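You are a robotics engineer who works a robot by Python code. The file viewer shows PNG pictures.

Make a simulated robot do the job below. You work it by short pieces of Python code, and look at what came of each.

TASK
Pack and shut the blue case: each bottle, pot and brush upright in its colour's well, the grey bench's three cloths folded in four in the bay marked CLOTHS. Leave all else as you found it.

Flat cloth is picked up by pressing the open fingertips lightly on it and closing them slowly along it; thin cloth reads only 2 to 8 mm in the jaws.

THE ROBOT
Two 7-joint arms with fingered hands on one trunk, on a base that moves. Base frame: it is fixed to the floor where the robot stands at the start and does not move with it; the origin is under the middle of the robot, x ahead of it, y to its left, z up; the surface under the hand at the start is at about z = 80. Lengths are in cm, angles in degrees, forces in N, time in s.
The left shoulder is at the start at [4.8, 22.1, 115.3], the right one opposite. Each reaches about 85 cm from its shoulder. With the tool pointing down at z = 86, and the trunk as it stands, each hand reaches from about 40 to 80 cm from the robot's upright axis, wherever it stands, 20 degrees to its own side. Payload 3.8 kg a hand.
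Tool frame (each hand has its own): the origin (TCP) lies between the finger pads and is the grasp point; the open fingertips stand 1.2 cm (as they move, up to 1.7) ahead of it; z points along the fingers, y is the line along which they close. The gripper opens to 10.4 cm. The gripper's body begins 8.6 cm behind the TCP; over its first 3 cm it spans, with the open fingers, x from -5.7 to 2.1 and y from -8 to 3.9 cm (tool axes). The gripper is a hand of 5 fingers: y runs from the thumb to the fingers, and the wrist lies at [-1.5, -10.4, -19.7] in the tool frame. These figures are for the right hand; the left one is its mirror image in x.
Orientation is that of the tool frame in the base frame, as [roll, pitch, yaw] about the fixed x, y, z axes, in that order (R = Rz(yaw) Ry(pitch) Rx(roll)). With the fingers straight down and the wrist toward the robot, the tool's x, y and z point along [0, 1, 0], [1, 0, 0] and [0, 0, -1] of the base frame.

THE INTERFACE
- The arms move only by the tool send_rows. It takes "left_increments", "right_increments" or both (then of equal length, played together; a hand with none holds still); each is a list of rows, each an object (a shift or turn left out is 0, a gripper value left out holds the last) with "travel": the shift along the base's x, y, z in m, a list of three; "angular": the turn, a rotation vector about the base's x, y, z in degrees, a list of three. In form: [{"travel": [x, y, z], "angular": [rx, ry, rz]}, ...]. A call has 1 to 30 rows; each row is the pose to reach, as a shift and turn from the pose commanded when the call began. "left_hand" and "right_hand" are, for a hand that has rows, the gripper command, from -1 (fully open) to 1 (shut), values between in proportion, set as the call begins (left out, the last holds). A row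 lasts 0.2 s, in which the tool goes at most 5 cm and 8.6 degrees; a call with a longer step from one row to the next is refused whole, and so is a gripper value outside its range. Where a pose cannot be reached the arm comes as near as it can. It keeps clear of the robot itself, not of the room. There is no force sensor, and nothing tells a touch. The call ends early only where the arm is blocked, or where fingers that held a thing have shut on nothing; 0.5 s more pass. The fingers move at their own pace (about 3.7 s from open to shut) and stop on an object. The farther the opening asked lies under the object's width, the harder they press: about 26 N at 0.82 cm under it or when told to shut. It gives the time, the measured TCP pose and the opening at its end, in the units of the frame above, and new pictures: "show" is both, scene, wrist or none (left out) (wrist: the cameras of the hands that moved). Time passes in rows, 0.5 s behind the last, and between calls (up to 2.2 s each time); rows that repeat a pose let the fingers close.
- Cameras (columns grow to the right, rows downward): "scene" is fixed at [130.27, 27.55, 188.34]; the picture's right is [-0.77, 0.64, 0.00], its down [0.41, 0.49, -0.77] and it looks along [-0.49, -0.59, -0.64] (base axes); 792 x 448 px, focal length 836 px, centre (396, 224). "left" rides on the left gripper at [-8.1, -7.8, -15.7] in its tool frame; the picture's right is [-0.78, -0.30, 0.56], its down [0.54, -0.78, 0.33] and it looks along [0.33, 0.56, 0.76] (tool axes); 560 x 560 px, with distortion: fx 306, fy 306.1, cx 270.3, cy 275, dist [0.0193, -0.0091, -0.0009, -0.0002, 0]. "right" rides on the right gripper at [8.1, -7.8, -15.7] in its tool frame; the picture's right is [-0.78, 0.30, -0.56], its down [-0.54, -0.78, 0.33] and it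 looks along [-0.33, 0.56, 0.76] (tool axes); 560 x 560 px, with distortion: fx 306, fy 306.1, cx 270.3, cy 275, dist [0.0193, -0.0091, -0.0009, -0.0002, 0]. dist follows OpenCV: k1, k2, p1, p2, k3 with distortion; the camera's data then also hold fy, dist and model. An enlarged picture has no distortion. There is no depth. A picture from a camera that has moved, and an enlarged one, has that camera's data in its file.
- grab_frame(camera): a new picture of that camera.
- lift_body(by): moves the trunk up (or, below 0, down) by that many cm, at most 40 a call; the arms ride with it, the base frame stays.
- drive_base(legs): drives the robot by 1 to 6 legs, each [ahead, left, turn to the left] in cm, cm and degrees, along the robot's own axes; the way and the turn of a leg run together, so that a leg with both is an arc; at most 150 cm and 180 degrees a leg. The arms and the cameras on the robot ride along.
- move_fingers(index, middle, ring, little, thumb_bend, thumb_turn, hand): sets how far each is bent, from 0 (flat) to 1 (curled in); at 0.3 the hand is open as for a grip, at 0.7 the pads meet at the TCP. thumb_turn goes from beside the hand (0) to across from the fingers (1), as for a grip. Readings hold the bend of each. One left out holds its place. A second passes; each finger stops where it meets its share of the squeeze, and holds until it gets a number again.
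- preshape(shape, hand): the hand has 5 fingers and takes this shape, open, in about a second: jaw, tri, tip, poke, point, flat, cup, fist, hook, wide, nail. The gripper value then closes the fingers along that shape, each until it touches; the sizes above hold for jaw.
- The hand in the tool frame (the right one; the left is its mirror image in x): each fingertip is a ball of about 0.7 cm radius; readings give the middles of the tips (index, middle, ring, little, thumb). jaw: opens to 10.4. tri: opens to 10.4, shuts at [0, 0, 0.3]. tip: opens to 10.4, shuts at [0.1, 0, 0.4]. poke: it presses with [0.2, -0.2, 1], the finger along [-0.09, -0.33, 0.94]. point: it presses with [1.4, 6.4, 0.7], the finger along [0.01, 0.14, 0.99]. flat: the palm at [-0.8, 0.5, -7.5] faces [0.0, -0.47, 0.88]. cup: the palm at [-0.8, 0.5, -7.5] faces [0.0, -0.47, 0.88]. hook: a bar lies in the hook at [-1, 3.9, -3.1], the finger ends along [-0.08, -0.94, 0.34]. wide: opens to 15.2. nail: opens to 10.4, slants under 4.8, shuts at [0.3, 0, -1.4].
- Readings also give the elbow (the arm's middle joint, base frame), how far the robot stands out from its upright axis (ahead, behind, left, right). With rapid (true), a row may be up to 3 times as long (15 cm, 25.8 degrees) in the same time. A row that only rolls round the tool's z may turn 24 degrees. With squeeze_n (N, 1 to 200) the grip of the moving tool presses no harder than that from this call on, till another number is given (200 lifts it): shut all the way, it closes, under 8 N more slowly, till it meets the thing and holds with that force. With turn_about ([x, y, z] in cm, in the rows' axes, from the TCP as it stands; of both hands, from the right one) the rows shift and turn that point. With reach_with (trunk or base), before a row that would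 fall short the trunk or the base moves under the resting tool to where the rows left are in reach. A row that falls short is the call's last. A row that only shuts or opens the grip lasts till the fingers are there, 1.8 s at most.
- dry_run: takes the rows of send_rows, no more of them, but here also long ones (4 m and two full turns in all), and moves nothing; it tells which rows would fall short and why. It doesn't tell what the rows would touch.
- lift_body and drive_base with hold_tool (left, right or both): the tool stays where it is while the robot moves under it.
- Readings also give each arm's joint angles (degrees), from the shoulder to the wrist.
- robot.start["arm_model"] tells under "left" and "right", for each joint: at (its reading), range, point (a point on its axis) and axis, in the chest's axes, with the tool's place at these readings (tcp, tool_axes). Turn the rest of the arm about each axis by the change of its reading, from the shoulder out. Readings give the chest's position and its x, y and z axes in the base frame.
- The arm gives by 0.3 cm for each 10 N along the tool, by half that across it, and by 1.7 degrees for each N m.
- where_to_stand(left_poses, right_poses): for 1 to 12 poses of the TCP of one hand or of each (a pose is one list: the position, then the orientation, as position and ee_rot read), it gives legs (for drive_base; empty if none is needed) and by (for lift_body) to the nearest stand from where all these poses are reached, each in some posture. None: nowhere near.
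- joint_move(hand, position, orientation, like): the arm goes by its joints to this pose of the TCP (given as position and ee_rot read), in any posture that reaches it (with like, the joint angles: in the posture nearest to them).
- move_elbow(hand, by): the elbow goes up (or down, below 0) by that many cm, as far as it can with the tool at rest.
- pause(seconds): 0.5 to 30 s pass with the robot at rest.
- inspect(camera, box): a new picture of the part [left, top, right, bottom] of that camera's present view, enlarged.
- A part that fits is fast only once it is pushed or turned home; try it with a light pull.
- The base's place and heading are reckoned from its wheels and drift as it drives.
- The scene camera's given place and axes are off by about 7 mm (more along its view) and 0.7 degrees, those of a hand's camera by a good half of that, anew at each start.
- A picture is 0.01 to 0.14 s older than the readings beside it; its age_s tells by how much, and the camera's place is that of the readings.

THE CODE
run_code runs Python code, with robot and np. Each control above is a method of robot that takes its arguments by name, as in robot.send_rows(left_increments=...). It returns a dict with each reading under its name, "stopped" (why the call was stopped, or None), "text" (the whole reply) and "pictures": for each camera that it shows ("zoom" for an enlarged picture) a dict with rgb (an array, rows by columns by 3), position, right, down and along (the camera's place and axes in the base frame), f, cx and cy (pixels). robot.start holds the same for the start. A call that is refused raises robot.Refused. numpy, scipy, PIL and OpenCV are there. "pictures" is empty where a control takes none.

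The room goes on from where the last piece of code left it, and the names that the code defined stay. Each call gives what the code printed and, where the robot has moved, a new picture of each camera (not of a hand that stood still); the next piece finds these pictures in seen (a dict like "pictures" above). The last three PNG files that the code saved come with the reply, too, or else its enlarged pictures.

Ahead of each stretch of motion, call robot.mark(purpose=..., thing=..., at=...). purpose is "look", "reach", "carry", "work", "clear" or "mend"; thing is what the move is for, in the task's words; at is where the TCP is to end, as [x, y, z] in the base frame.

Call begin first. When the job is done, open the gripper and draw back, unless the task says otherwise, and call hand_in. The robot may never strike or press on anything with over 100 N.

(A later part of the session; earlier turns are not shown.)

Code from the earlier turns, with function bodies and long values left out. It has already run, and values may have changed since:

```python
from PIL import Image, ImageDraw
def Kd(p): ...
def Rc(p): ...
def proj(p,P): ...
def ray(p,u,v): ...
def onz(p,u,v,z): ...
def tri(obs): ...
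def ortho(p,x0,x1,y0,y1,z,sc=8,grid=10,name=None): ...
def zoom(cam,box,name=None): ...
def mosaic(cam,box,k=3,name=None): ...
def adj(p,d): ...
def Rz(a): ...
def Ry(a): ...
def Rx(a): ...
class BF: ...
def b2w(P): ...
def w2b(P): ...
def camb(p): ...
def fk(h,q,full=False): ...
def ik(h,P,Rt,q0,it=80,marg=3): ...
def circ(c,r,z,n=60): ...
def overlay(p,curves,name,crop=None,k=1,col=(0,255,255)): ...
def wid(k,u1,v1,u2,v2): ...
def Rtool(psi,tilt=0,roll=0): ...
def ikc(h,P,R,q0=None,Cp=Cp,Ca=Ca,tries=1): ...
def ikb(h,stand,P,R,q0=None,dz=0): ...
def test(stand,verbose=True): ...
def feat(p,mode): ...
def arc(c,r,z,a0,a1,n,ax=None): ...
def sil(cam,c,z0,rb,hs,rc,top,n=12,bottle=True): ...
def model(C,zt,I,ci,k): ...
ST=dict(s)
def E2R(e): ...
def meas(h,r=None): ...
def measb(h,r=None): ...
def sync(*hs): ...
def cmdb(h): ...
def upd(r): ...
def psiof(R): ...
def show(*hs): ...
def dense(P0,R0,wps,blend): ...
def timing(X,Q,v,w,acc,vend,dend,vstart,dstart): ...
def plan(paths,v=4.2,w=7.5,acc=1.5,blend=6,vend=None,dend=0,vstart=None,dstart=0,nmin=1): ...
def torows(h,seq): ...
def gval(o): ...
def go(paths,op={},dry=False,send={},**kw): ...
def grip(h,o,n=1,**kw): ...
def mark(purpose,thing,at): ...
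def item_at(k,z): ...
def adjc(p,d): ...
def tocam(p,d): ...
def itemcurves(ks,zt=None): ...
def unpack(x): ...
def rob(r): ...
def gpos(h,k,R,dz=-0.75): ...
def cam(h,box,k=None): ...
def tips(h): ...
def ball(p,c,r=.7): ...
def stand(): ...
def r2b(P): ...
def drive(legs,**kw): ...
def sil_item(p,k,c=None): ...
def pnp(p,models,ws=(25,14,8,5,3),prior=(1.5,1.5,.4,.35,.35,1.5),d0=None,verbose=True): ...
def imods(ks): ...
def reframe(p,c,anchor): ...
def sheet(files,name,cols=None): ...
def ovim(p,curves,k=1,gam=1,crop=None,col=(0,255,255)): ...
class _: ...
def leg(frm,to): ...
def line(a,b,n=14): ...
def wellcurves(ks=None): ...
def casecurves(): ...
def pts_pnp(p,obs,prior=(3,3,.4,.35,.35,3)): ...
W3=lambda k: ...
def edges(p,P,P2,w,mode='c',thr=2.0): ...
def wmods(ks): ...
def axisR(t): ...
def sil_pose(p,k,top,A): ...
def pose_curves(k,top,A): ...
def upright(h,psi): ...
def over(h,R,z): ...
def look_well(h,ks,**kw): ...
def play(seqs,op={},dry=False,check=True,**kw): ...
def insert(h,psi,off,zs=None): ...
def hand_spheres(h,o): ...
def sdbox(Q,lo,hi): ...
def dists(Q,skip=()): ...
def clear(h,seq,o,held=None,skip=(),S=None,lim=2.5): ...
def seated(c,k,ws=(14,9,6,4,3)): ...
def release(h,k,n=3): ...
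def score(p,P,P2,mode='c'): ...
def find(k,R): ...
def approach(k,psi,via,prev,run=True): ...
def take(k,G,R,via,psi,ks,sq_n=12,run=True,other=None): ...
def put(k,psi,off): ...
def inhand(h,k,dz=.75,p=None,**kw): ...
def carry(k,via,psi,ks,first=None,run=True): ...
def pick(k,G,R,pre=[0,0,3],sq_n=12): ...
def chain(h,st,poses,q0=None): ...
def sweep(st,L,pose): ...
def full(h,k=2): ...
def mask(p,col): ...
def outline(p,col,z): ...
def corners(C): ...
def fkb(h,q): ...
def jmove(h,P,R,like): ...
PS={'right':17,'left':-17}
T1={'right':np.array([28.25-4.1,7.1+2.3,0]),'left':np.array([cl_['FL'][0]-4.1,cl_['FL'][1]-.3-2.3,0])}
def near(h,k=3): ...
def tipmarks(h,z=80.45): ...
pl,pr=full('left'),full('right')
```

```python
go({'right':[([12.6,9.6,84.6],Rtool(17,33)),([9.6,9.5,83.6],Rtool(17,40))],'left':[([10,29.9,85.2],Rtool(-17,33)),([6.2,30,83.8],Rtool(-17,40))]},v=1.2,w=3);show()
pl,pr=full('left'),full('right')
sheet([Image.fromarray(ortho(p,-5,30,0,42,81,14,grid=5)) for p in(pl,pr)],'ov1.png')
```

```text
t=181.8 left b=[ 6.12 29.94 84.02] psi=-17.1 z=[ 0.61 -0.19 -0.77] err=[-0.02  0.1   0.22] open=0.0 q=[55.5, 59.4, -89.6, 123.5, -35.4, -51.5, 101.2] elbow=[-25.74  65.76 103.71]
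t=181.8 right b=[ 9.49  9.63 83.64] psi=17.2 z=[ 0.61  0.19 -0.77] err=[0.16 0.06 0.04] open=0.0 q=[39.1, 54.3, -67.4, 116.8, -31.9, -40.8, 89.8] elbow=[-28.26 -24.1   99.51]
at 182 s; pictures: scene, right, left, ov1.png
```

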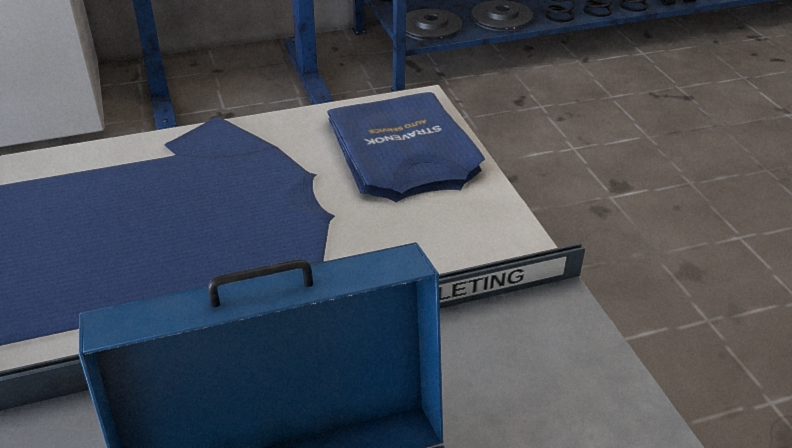

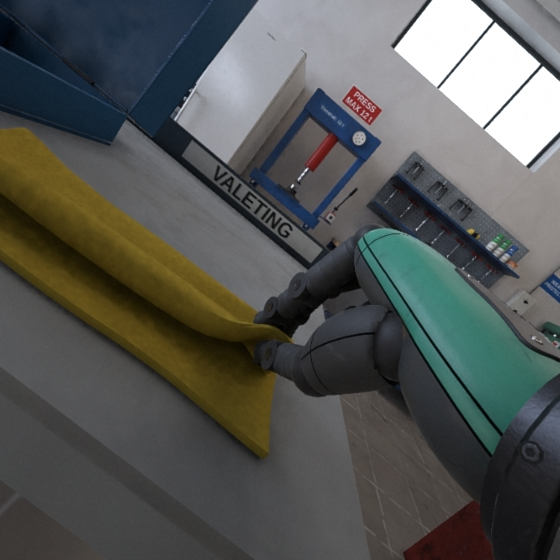

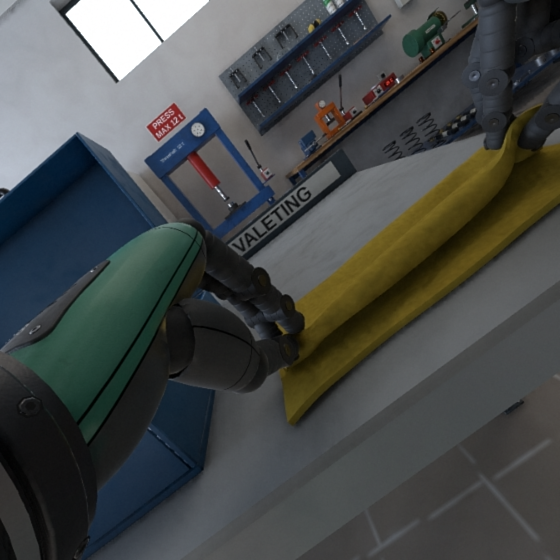

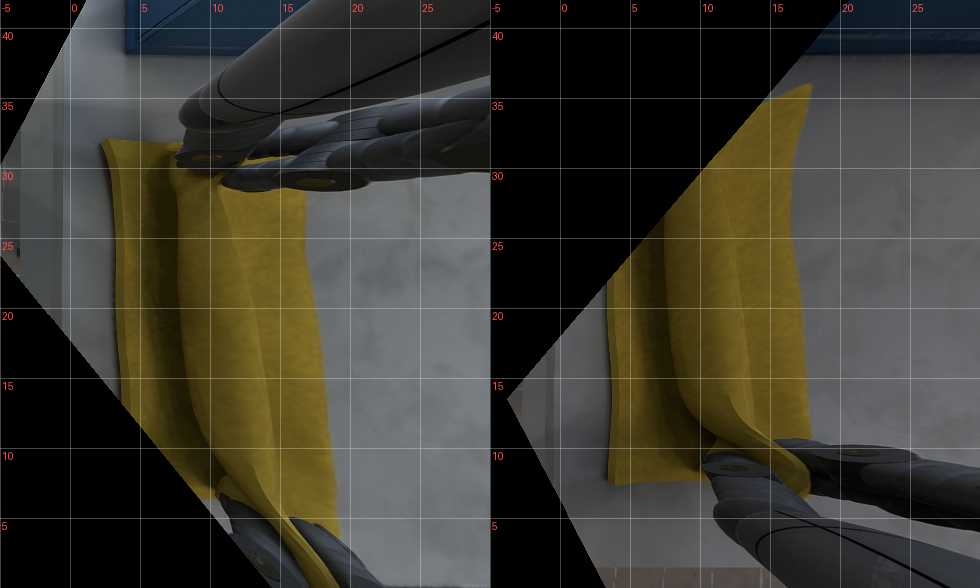

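```python
go({'right':[([12.0,9.5,84.0],Rtool(17,40))],'left':[([8.8,30.2,84.2],Rtool(-17,40))]},v=1.0)
mark('clear','yellow cloth',[4,9.5,88])
play({h:[cmdb(h)]*5 for h in T1},{'left':3.2,'right':3.2});show()
```

```text
t=184.9 left b=[ 8.8  30.27 84.3 ] psi=-17.2 z=[ 0.61 -0.19 -0.77] err=[ 0.07 -0.02  0.1 ] open=3.27 q=[58.6, 57.9, -89.3, 119.6, -32.4, -48.5, 101.0] elbow=[-24.62  65.32 104.01]
t=184.9 right b=[12.03  9.52 84.04] psi=17.2 z=[ 0.61  0.19 -0.77] err=[ 0.01 -0.03  0.04] open=3.34 q=[41.8, 52.1, -66.8, 112.8, -28.5, -38.6, 87.7] elbow=[-27.02 -23.44  99.41]
at 185 s; pictures: scene, right, left
```

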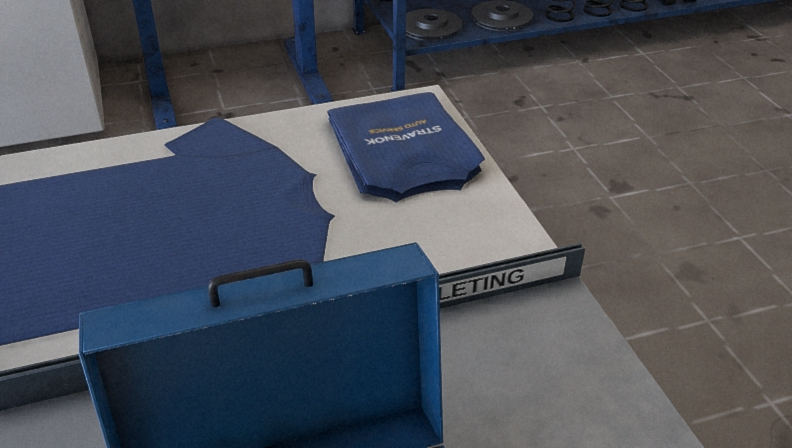

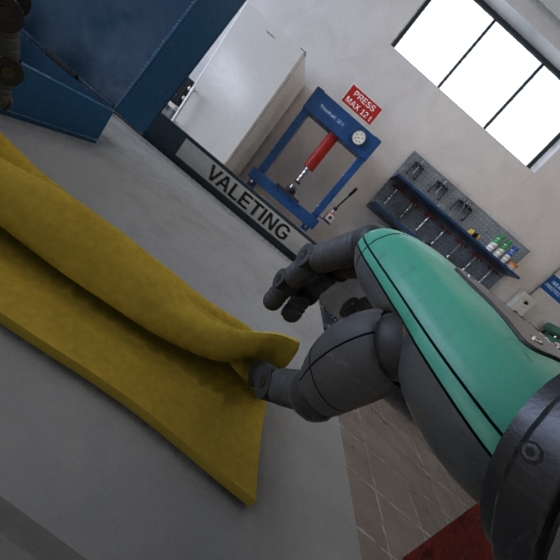

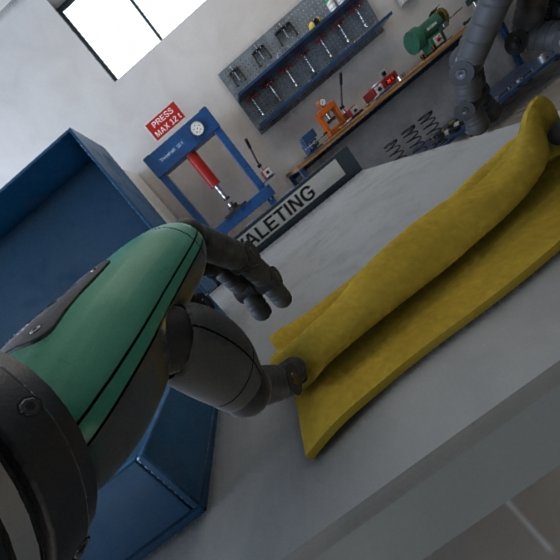

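```python
A1=cam('left',[230,270,380,420]);A2=cam('right',[190,290,340,440]);A3=cam('left',[430,70,560,200]);A4=cam('right',[0,110,150,260])
sheet([ovim(p,[],gam=.6) for p in(A1,A2,A3,A4)],'ov1.png',2)
print(tips('left')[[0,1,4]],tips('right')[[0,1,4]],A1['position'],A2['position'])
```

```text
[[10.5  28.79 85.47]
 [11.06 30.56 85.43]
 [ 7.29 30.72 82.53]] [[13.69 11.   85.18]
 [14.29  9.32 85.25]
 [10.38  9.03 82.2 ]] [-9.11 27.38 91.69] [-5.78 13.12 91.01]
at 185 s; pictures: ov1.png
```

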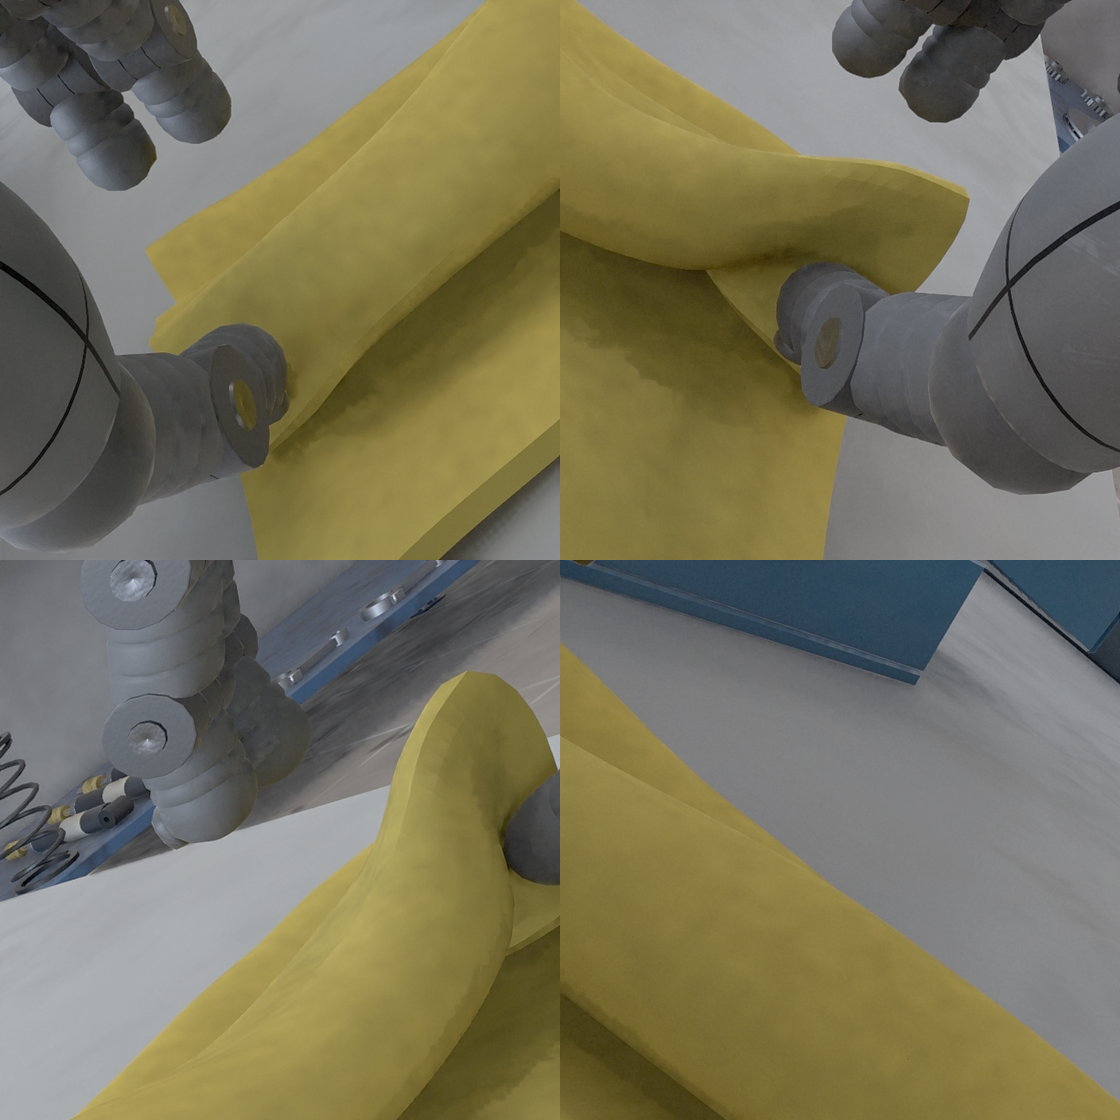

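```python
go({'right':[([9.8,9.3,84.8],Rtool(17,34)),([9,9.5,88.5],Rtool(17,5))],'left':[([6.6,30.4,85.2],Rtool(-17,34)),([8,30.2,88.8],Rtool(-17,5))]},{'left':6,'right':6},v=1.6,w=5);show()
def two(x0,x1,y0,y1,z=81,sc=14,name='ov1.png',gam=.75,k=2):
    global pl,pr
    pl,pr=full('left',k),full('right',k)
    sheet([Image.fromarray((255*(ortho(p,x0,x1,y0,y1,z,sc,grid=5)/255.)**gam).astype('u1')) for p in(pl,pr)],name)
two(-2,25,2,38,81,18)
```

```text
t=186.9 left b=[ 8.01 30.25 88.89] psi=-17.3 z=[ 0.08 -0.03 -1.  ] err=[ 0.04 -0.03  0.09] open=5.85 q=[84.2, 53.3, -88.7, 117.8, 43.3, -59.7, 59.1] elbow=[-19.36  63.74 110.9 ]
t=186.9 right b=[ 9.06  9.51 88.48] psi=17.0 z=[ 0.08  0.02 -1.  ] err=[-0.01 -0.06 -0.02] open=5.85 q=[69.4, 50.3, -72.4, 115.0, 40.8, -63.8, 50.5] elbow=[-20.54 -22.81 106.41]
at 187 s; pictures: scene, right, left, ov1.png
```

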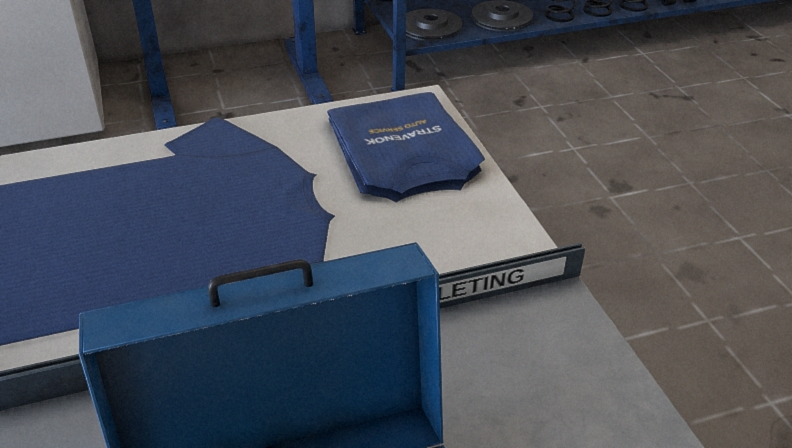

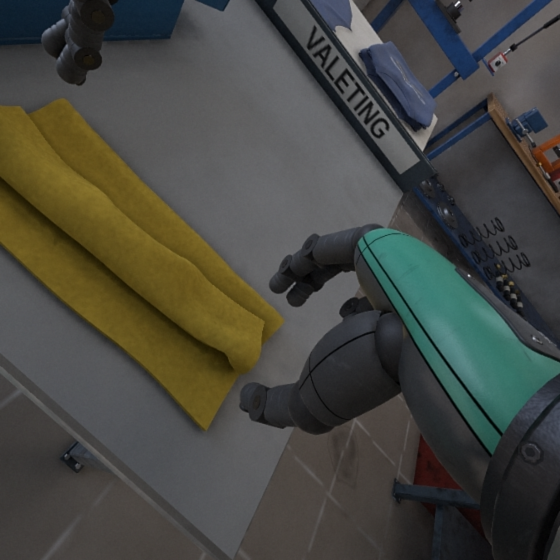

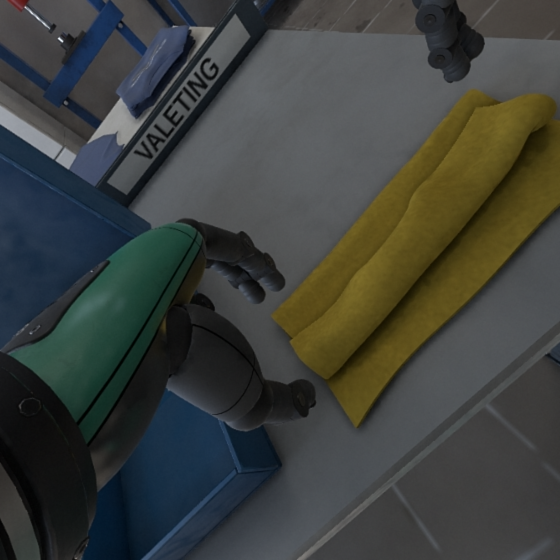

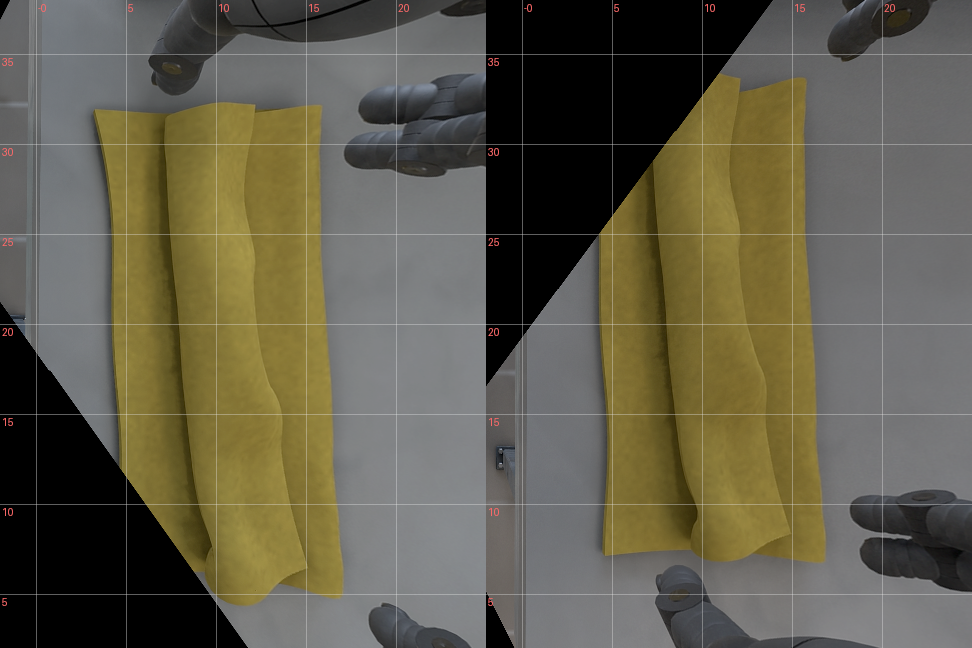

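```python
def tipoff(h,R,idx=(0,1)): return R@np.array(ST[h+'_fingertips'])[list(idx)].mean(0)
Rs_={h:Rtool(PS[h],-6) for h in PS}
S_={'right':([14.3,10.6,81.95],[4.0,10.6,81.8]),'left':([12.6,28.8,82.2],[2.6,28.8,82.1])}
mark('mend','yellow cloth',np.array(S_['right'][1])-tipoff('right',Rs_['right']))
pth={}
for h,(a,b) in S_.items():
    o=tipoff(h,Rs_[h]);a=np.array(a)-o;b=np.array(b)-o;pth[h]=[(a+[.3,0,2.5],Rs_[h]),(a,),((a+b)/2,)]
go(pth,v=1.5,blend=.8,vend=1.0,dend=7);show()
two(-2,25,2,38,81,18)
```

```text
t=189.5 left b=[ 4.1  29.86 83.08] psi=-17.2 z=[-0.1   0.03 -0.99] err=[-0.02 -0.    0.14] open=5.85 q=[81.9, 49.8, -92.3, 115.4, 48.3, -63.1, 58.3] elbow=[-18.4   62.49 109.48]
t=189.5 right b=[ 5.7   9.42 82.76] psi=17.1 z=[-0.1  -0.02 -0.99] err=[-0.05  0.05  0.09] open=5.85 q=[67.5, 48.0, -75.9, 111.7, 45.6, -67.1, 48.9] elbow=[-20.12 -21.89 105.1 ]
at 190 s; pictures: scene, right, left, ov1.png
```

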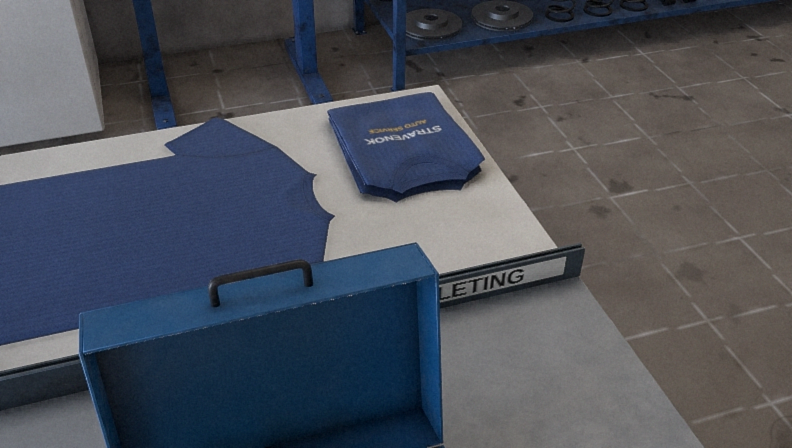

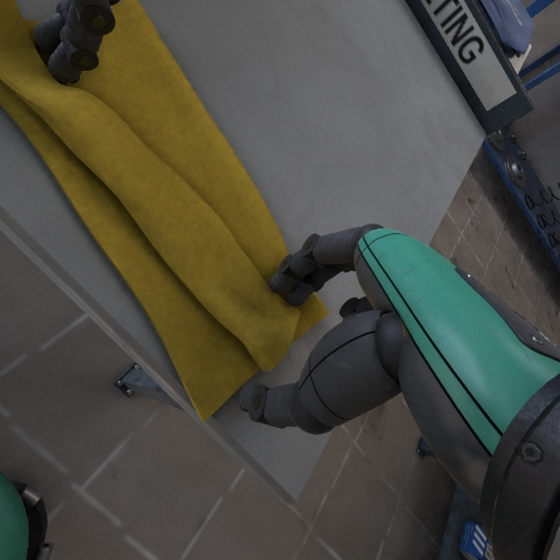

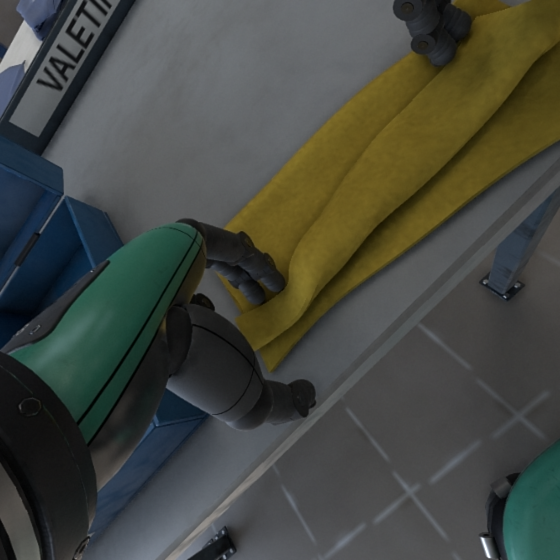

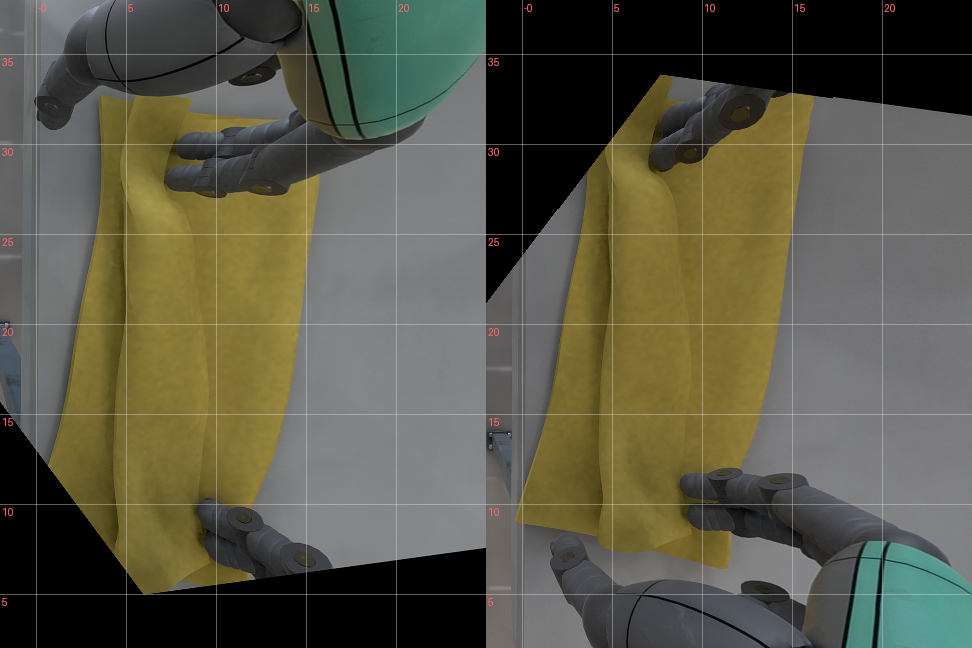

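```python
P,R=cmdb('right')
mark('mend','yellow cloth',P+[6,0,0])
go({'right':[(P+[0,0,-.15],),(P+[4.8,0,-.15],),(P+[4.8,0,1.2],),(P+[6.0,0,1.2],),(P+[6.0,0,.15],)]},v=1.2,blend=.4);show('right')
two(-2,25,2,38,81,18)
```

```text
t=192.1 right b=[11.7   9.47 82.8 ] psi=17.1 z=[-0.1  -0.03 -0.99] err=[-0.01  0.03 -0.02] open=6.0 q=[70.9, 41.1, -75.6, 97.3, 50.0, -64.1, 41.2] elbow=[-17.61 -19.17 105.2 ]
at 192 s; pictures: scene, right, ov1.png
```

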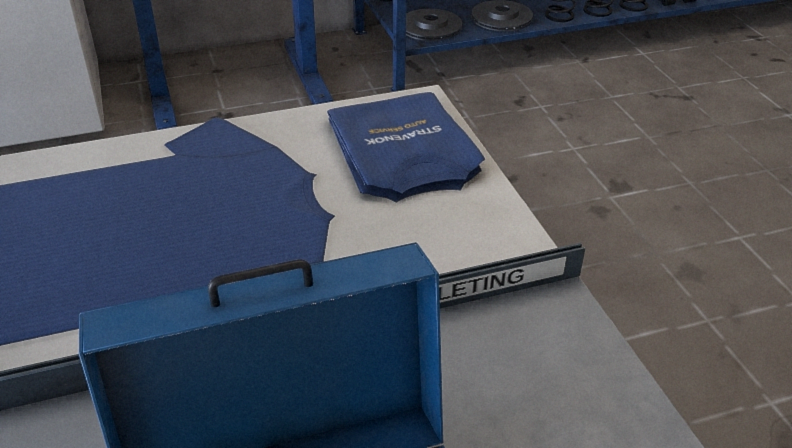

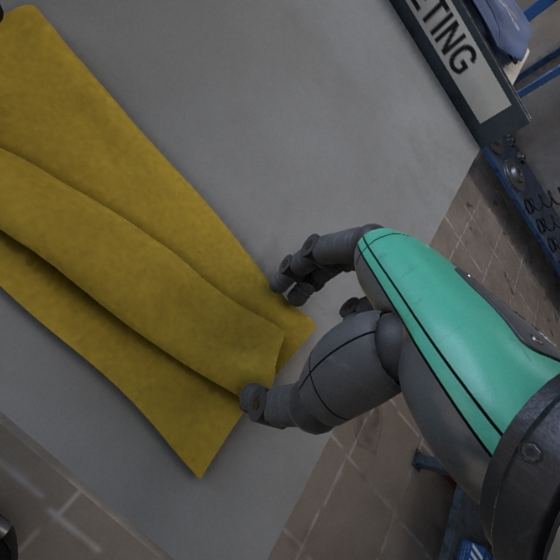

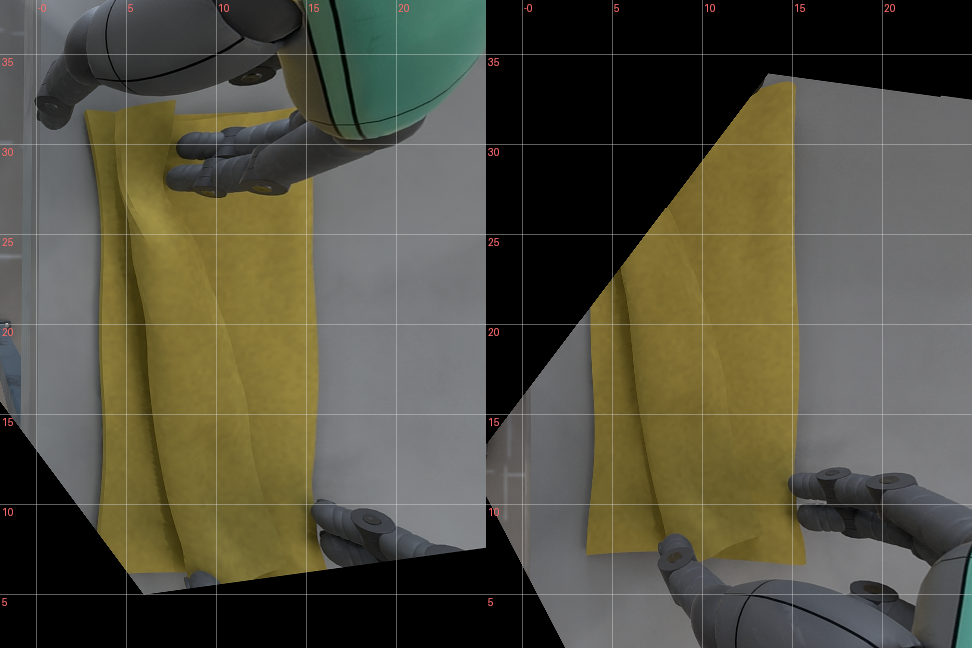

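```python
P,R=cmdb('right');Pl,Rl=cmdb('left')
mark('mend','yellow cloth',P+[-12,0,0])
go({'right':[(P+[-7.5,0,0],)],'left':[(Pl+[-1.5,0,0],)]},v=1.2);show()
two(-2,25,2,38,81,18)
```

```text
t=194.0 left b=[ 2.57 29.92 83.06] psi=-17.3 z=[-0.11  0.03 -0.99] err=[0.05 0.01 0.12] open=5.85 q=[81.2, 51.3, -92.4, 118.7, 47.0, -64.2, 60.0] elbow=[-19.04  63.09 109.4 ]
t=194.0 right b=[ 4.25  9.43 82.75] psi=17.1 z=[-0.1  -0.03 -0.99] err=[-0.07  0.   -0.07] open=5.97 q=[66.4, 49.4, -75.6, 114.9, 44.5, -68.0, 50.4] elbow=[-20.79 -22.47 104.98]
at 194 s; pictures: scene, right, left, ov1.png
```

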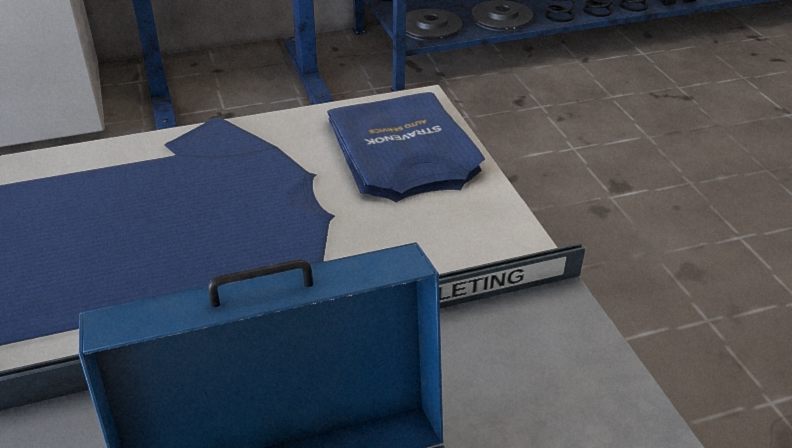

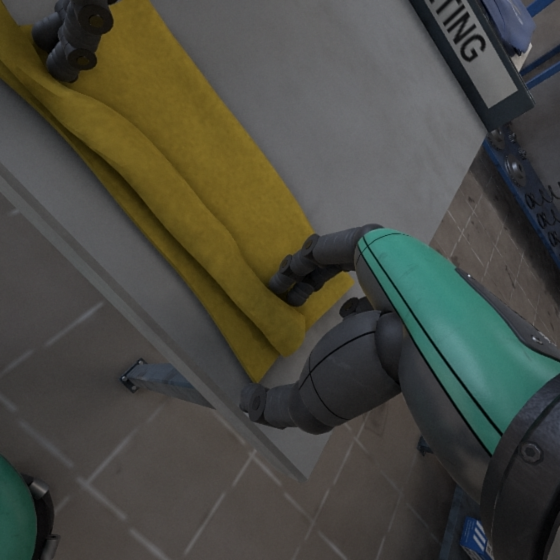

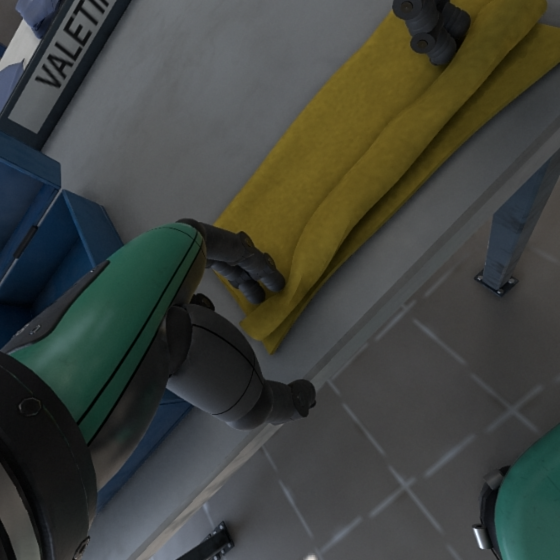

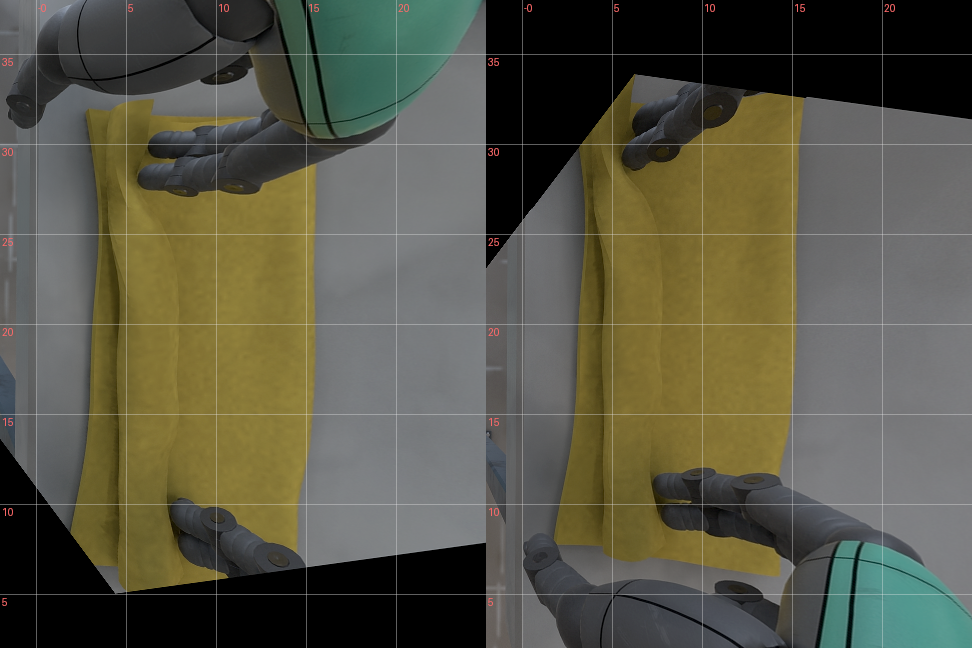

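```python
P,R=cmdb('right');Pl,Rl=cmdb('left')
go({'right':[(P+[-2.5,0,.25],),(P+[-5.8,0,.3],),(P+[-5.8,0,4],)],'left':[(Pl+[-2,0,.1],),(Pl+[-4.6,0,.15],),(Pl+[-4.6,0,4],)]},v=1.3,blend=.8);show()
two(-4,23,2,38,81,18)
```

```text
t=196.1 left b=[-1.98 29.94 87.06] psi=-17.3 z=[-0.11  0.03 -0.99] err=[ 0.06 -0.05  0.12] open=5.85 q=[83.8, 56.1, -90.5, 130.6, 49.0, -70.7, 63.8] elbow=[-20.47  64.69 110.77]
t=196.1 right b=[-1.61  9.4  86.82] psi=17.0 z=[-0.1  -0.03 -0.99] err=[-0.07  0.07 -0.  ] open=5.97 q=[67.8, 55.4, -74.3, 129.7, 45.8, -75.4, 56.5] elbow=[-22.44 -24.56 106.6 ]
at 196 s; pictures: scene, right, left, ov1.png
```

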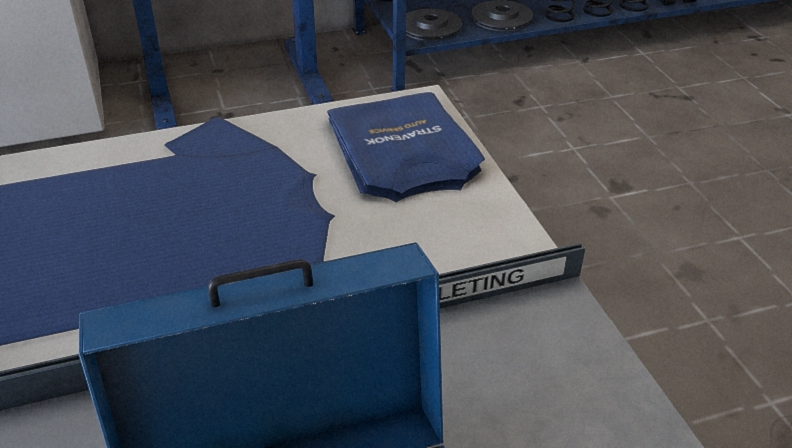

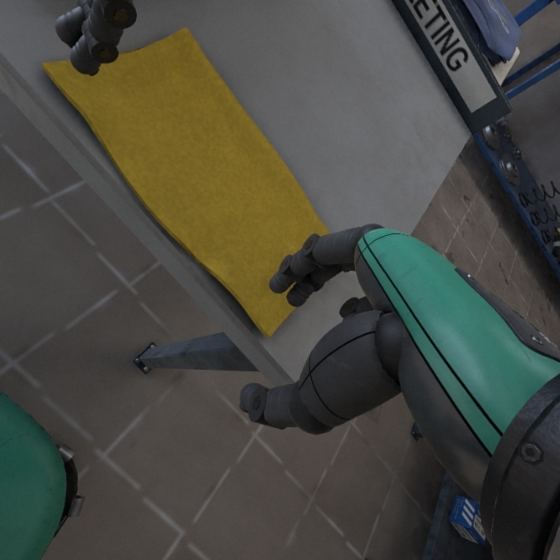

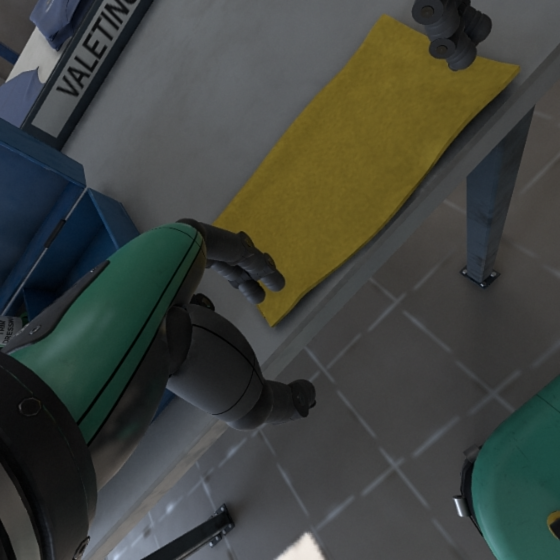

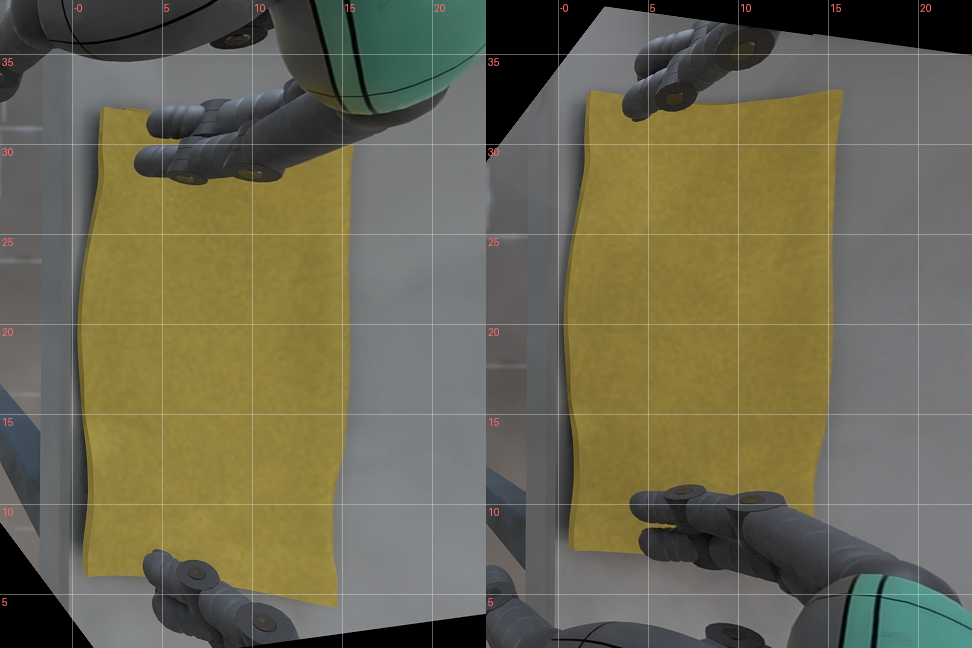

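```python
def handgap(a,b,oa=5,ob=5):
    Sa,Sb=hand_spheres('right',oa),hand_spheres('left',ob);m=99
    for (P,R),(Q,U) in zip(a,b):
        A=P+Sa[:,:3]@R.T;B=Q+Sb[:,:3]@U.T;D=np.linalg.norm(A[:,None]-B[None],axis=2)-Sa[:,3][:,None]-Sb[:,3][None]
        if D.min()<m: m=D.min();w=np.unravel_index(D.argmin(),D.shape)
    print('hand gap',round(m,1),w);return m
def Rtool2(psi,tilt=0,roll=0):
    R0=np.array([[0,1,0],[1,0,0],[0,0,-1.]]).T
    return Rz(psi)@Rx(roll)@Ry(-tilt)@R0
RD={'right':Rtool2(90,1,-11),'left':Rtool2(-90,1,-7)}
print(RD['right'][:,2],RD['left'][:,2])
T2={'right':np.array([5.4,20.15,0]),'left':np.array([13.4,18.7,0])}
pth={'right':[([2.5,14,88],Rtool2(60,0,-5)),(T2['right']+[0,0,85],RD['right'])],'left':[([11,26,88.5],Rtool2(-60,0,-3)),(T2['left']+[0,0,85.3],RD['left'])]}
sq=plan(pth);handgap(sq['right'],[(P+[0,1.1,0],R) for P,R in sq['left']],6.5,6.5);clear('left',sq['left'],6.5)
play(sq,dry=True)
go({h:pth[h]+[(T2[h]+[0,0,82],),(T2[h]+[0,0,99],)] for h in pth},dry=True);
```

```text
[ 0.19  0.02 -0.98] [-0.12 -0.02 -0.99]
hand gap 2.6 (np.int64(10), np.int64(7))
clearance {}
dry: every row is in reach
left fingertips at the last pose, as now bent (base frame): [[62.6, 3.5, 85.2], [62.0, 1.8, 84.9], [65.4, -1.9, 90.5], [65.1, -3.1, 91.1], [69.3, 0.0, 85.0]]
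right fingertips at the last pose, as now bent (base frame): [[73.5, 7.8, 84.5], [72.9, 6.3, 84.8], [68.5, 7.3, 90.8], [68.1, 6.4, 91.7], [66.2, 9.6, 84.6]]
dry: every row is in reach
left fingertips at the last pose, as now bent (base frame): [[62.6, 3.5, 98.9], [62.0, 1.8, 98.6], [65.4, -1.9, 104.2], [65.1, -3.1, 104.8], [69.3, 0.0, 98.7]]
right fingertips at the last pose, as now bent (base frame): [[73.5, 7.8, 98.5], [72.9, 6.3, 98.8], [68.5, 7.3, 104.8], [68.1, 6.4, 105.7], [66.2, 9.6, 98.6]]
at 196 s; pictures: scene
```

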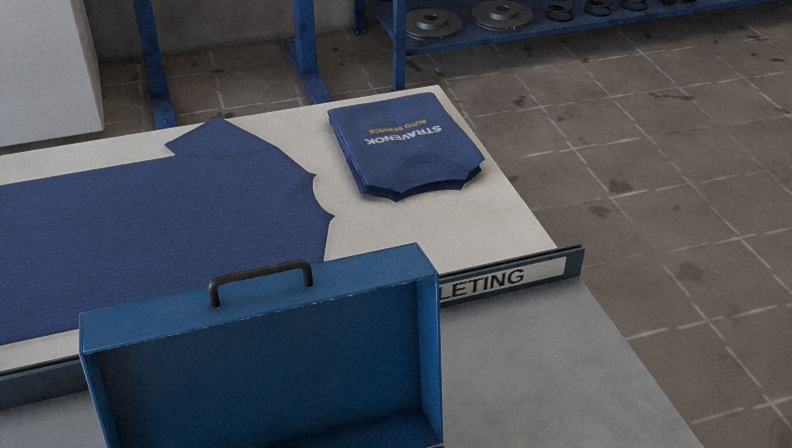

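```python
RD={'right':Rtool2(90,1.8,-10),'left':Rtool2(-90,1.8,-6)}
pth={'right':[([2.5,14,88],Rtool2(60,0,-5)),(T2['right']+[0,0,84.5],RD['right'])],'left':[([11,26,88.5],Rtool2(-60,0,-3)),(T2['left']+[0,0,84.8],RD['left'])]}
mark('reach','yellow cloth',T2['right']+[0,0,82])
go(pth,{'left':6.5,'right':6.5});show()
two(-4,23,2,38,80.9,18)
for h,p in(('left',pl),('right',pr)): print(h,tips(h)[[0,1,4]].round(2).tolist(),corners(outline(p,'yellow',80.9)))
```

```text
t=199.1 left b=[13.39 18.71 84.95] psi=-90.2 z=[-0.1  -0.03 -0.99] err=[0.02 0.01 0.15] open=6.42 q=[80.8, 15.2, -78.3, 52.6, 108.8, -68.8, -59.9] elbow=[-10.92  46.92 107.5 ]
t=199.1 right b=[ 5.36 20.1  84.46] psi=90.2 z=[ 0.17  0.03 -0.98] err=[-0.03  0.06 -0.04] open=6.35 q=[73.0, 36.8, -78.2, 97.4, 85.8, -52.0, -40.7] elbow=[-16.17 -17.28 105.42]
left [[12.46, 14.68, 84.78], [14.22, 14.64, 84.52], [13.35, 22.68, 84.53]] {'FL': array([15.3 , 29.99]), 'FR': array([14.52, 11.75]), 'NL': array([ 6.05, 31.82]), 'NR': array([ 4.33, 16.7 ])}
right [[4.54, 24.0, 84.04], [6.19, 24.02, 84.35], [5.41, 16.09, 84.11]] {'FL': array([15.88, 33.49]), 'FR': array([14.47,  9.59]), 'NL': array([ 1.99, 33.09]), 'NR': array([0.7 , 7.84])}
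at 199 s; pictures: scene, right, left, ov1.png
```

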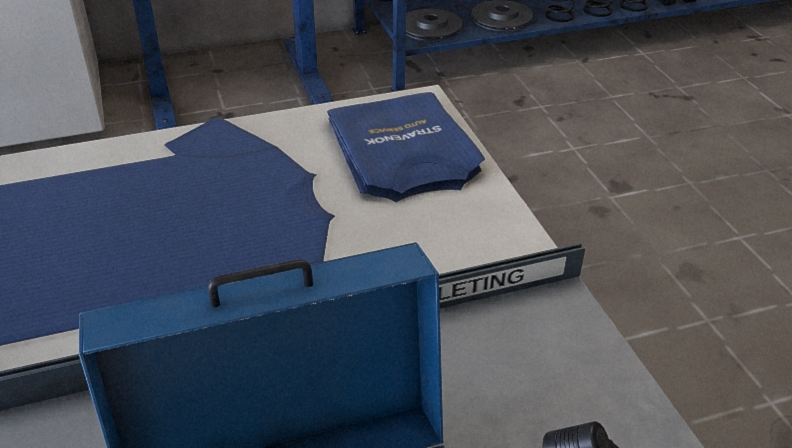

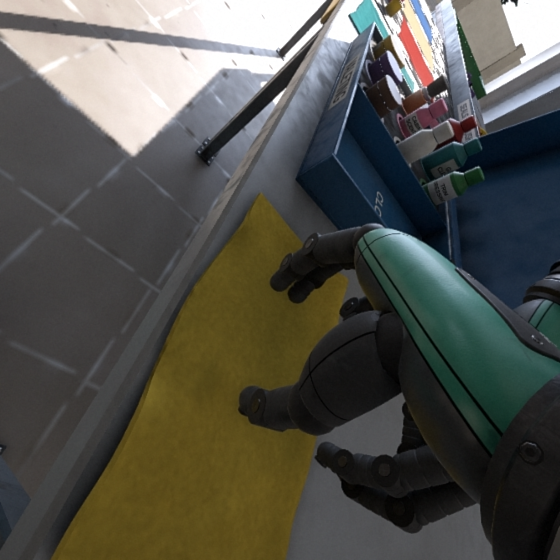

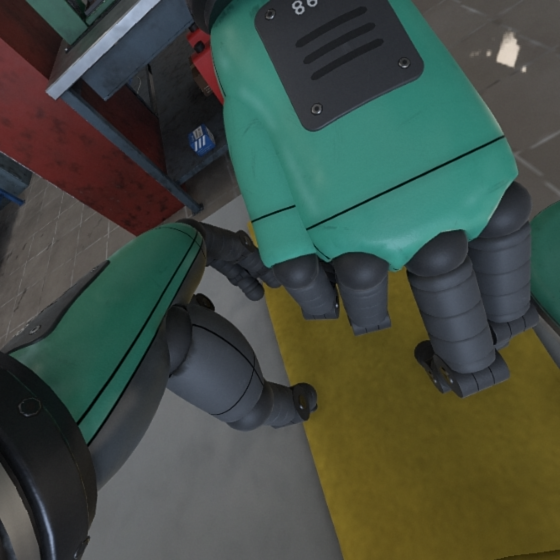

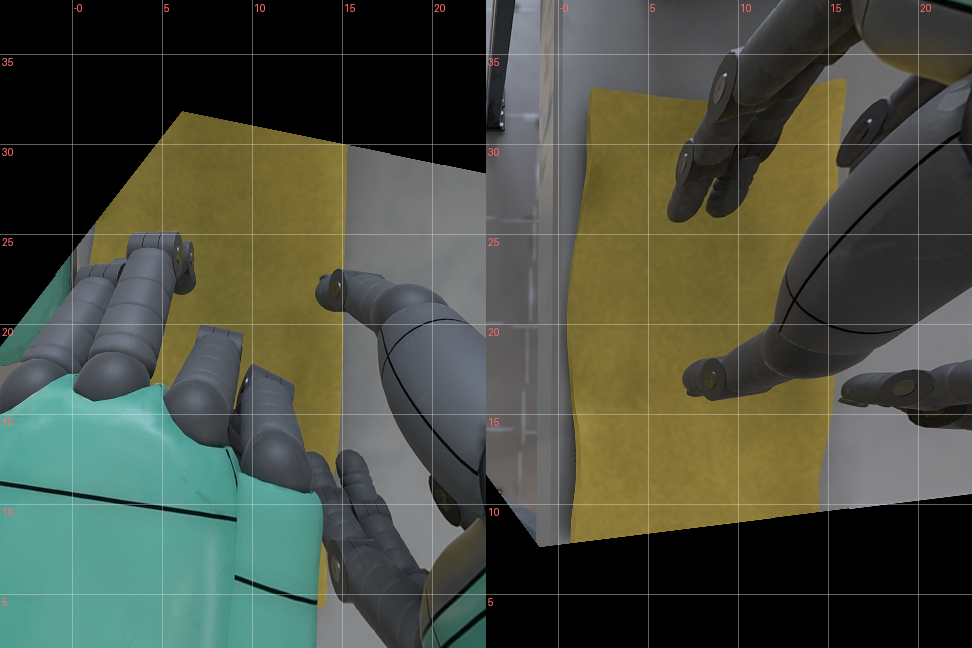

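```python
T2['left']+=[-.3,.7,0];T2['right']+=[-.1,.1,0]
mark('work','yellow cloth',T2['right']+[0,0,81.8])
go({'right':[(T2['right']+[0,0,83],),(T2['right']+[0,0,81.8],)],'left':[(T2['left']+[0,0,83.2],),(T2['left']+[0,0,82.0],)]},v=.8,blend=.6);show()
for h in T2: print(h,tips(h)[[0,1,4]].round(2).tolist())
```

```text
t=200.4 left b=[13.07 19.43 82.18] psi=-90.1 z=[-0.1  -0.02 -0.99] err=[0.04 0.02 0.18] open=6.42 q=[79.1, 15.7, -80.2, 51.8, 110.0, -66.5, -62.4] elbow=[-11.19  47.11 106.59]
t=200.4 right b=[ 5.3  20.22 81.9 ] psi=90.1 z=[ 0.17  0.03 -0.98] err=[-0.03  0.01  0.1 ] open=6.35 q=[70.6, 36.0, -79.0, 95.5, 84.5, -49.8, -42.2] elbow=[-16.41 -16.93 104.3 ]
right [[4.5, 24.12, 81.48], [6.15, 24.13, 81.79], [5.35, 16.21, 81.55]]
left [[12.16, 15.39, 82.0], [13.95, 15.49, 81.69], [13.02, 23.4, 81.77]]
at 200 s; pictures: scene, right, left
```

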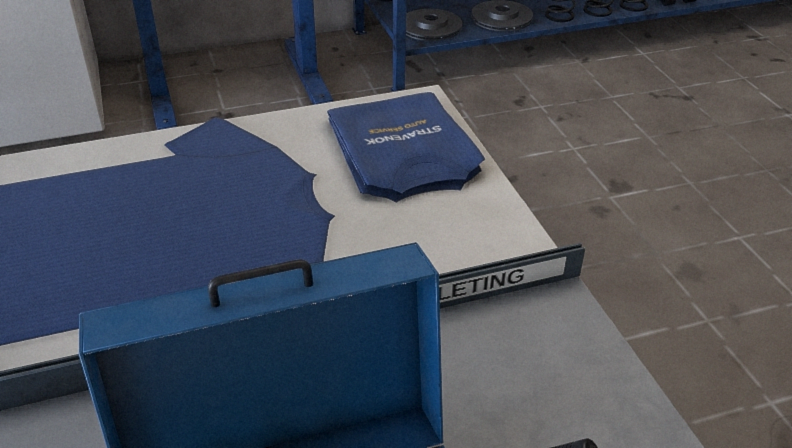

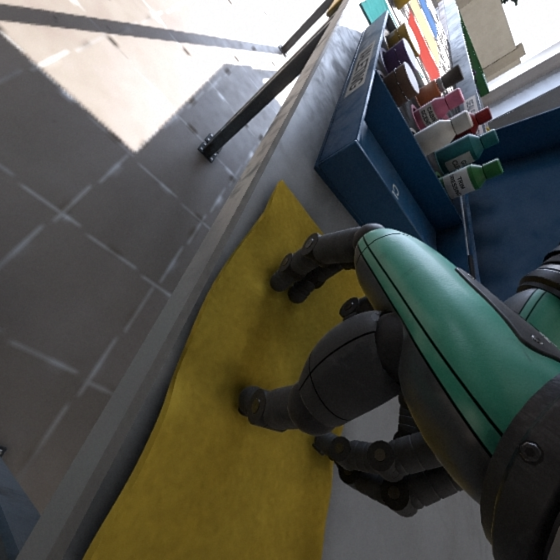

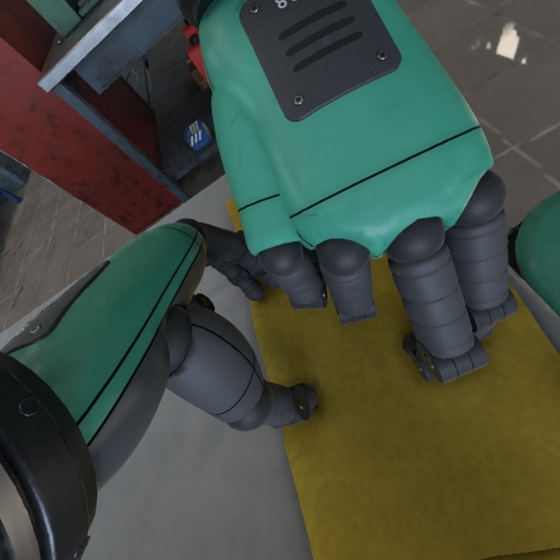

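```python
ZC={'left':81.66,'right':81.58}
play({h:[(T2[h]+[0,0,ZC[h]],cmdb(h)[1])] for h in T2});show()
r=play({h:[(T2[h]+[0,0,ZC[h]+.12*min(1,i/8)],cmdb(h)[1]) for i in range(13)] for h in T2},{'left':0,'right':0},squeeze_n=18);show();print(ST['left_fingertips'],ST['right_fingertips'])
sheet([ovim(cam('left',[200,260,480,540]),[],gam=.6),ovim(cam('right',[120,220,400,500]),[],gam=.6)],'ov1.png')
```

```text
t=201.0 left b=[13.06 19.42 82.06] psi=-90.1 z=[-0.1  -0.03 -0.99] err=[0.04 0.03 0.4 ] open=6.42 q=[78.9, 15.5, -80.2, 51.5, 109.9, -66.4, -62.6] elbow=[-11.29  47.09 106.51]
t=201.0 right b=[ 5.33 20.24 81.85] psi=90.1 z=[ 0.18  0.03 -0.98] err=[-0.02 -0.02  0.27] open=6.5 q=[70.5, 35.9, -79.0, 95.4, 84.4, -49.7, -42.2] elbow=[-16.4  -16.94 104.2 ]
t=206.9 left b=[12.97 19.3  82.17] psi=-90.1 z=[-0.1  -0.03 -0.99] err=[-0.05  0.16  0.39] open=0.0 q=[79.0, 15.7, -80.2, 52.1, 109.9, -66.4, -62.2] elbow=[-11.19  47.13 106.49]
t=206.9 right b=[ 5.45 20.3  81.95] psi=90.0 z=[ 0.18  0.03 -0.98] err=[-0.   -0.16  0.25] open=0.0 q=[70.6, 35.9, -78.9, 95.4, 84.4, -49.7, -42.3] elbow=[-16.4  -16.94 104.2 ]
[[-1.08, 0.27, 0.5], [1.08, 0.45, 0.39], [2.48, -0.46, -6.55], [3.75, -0.59, -7.02], [0.04, -1.65, 0.44]] [[1.04, 0.35, 0.37], [-0.69, 0.38, 0.53], [-2.45, -0.39, -6.59], [-3.74, -0.52, -7.07], [-0.14, -1.67, 0.28]]
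at 207 s; pictures: scene, right, left, ov1.png
```

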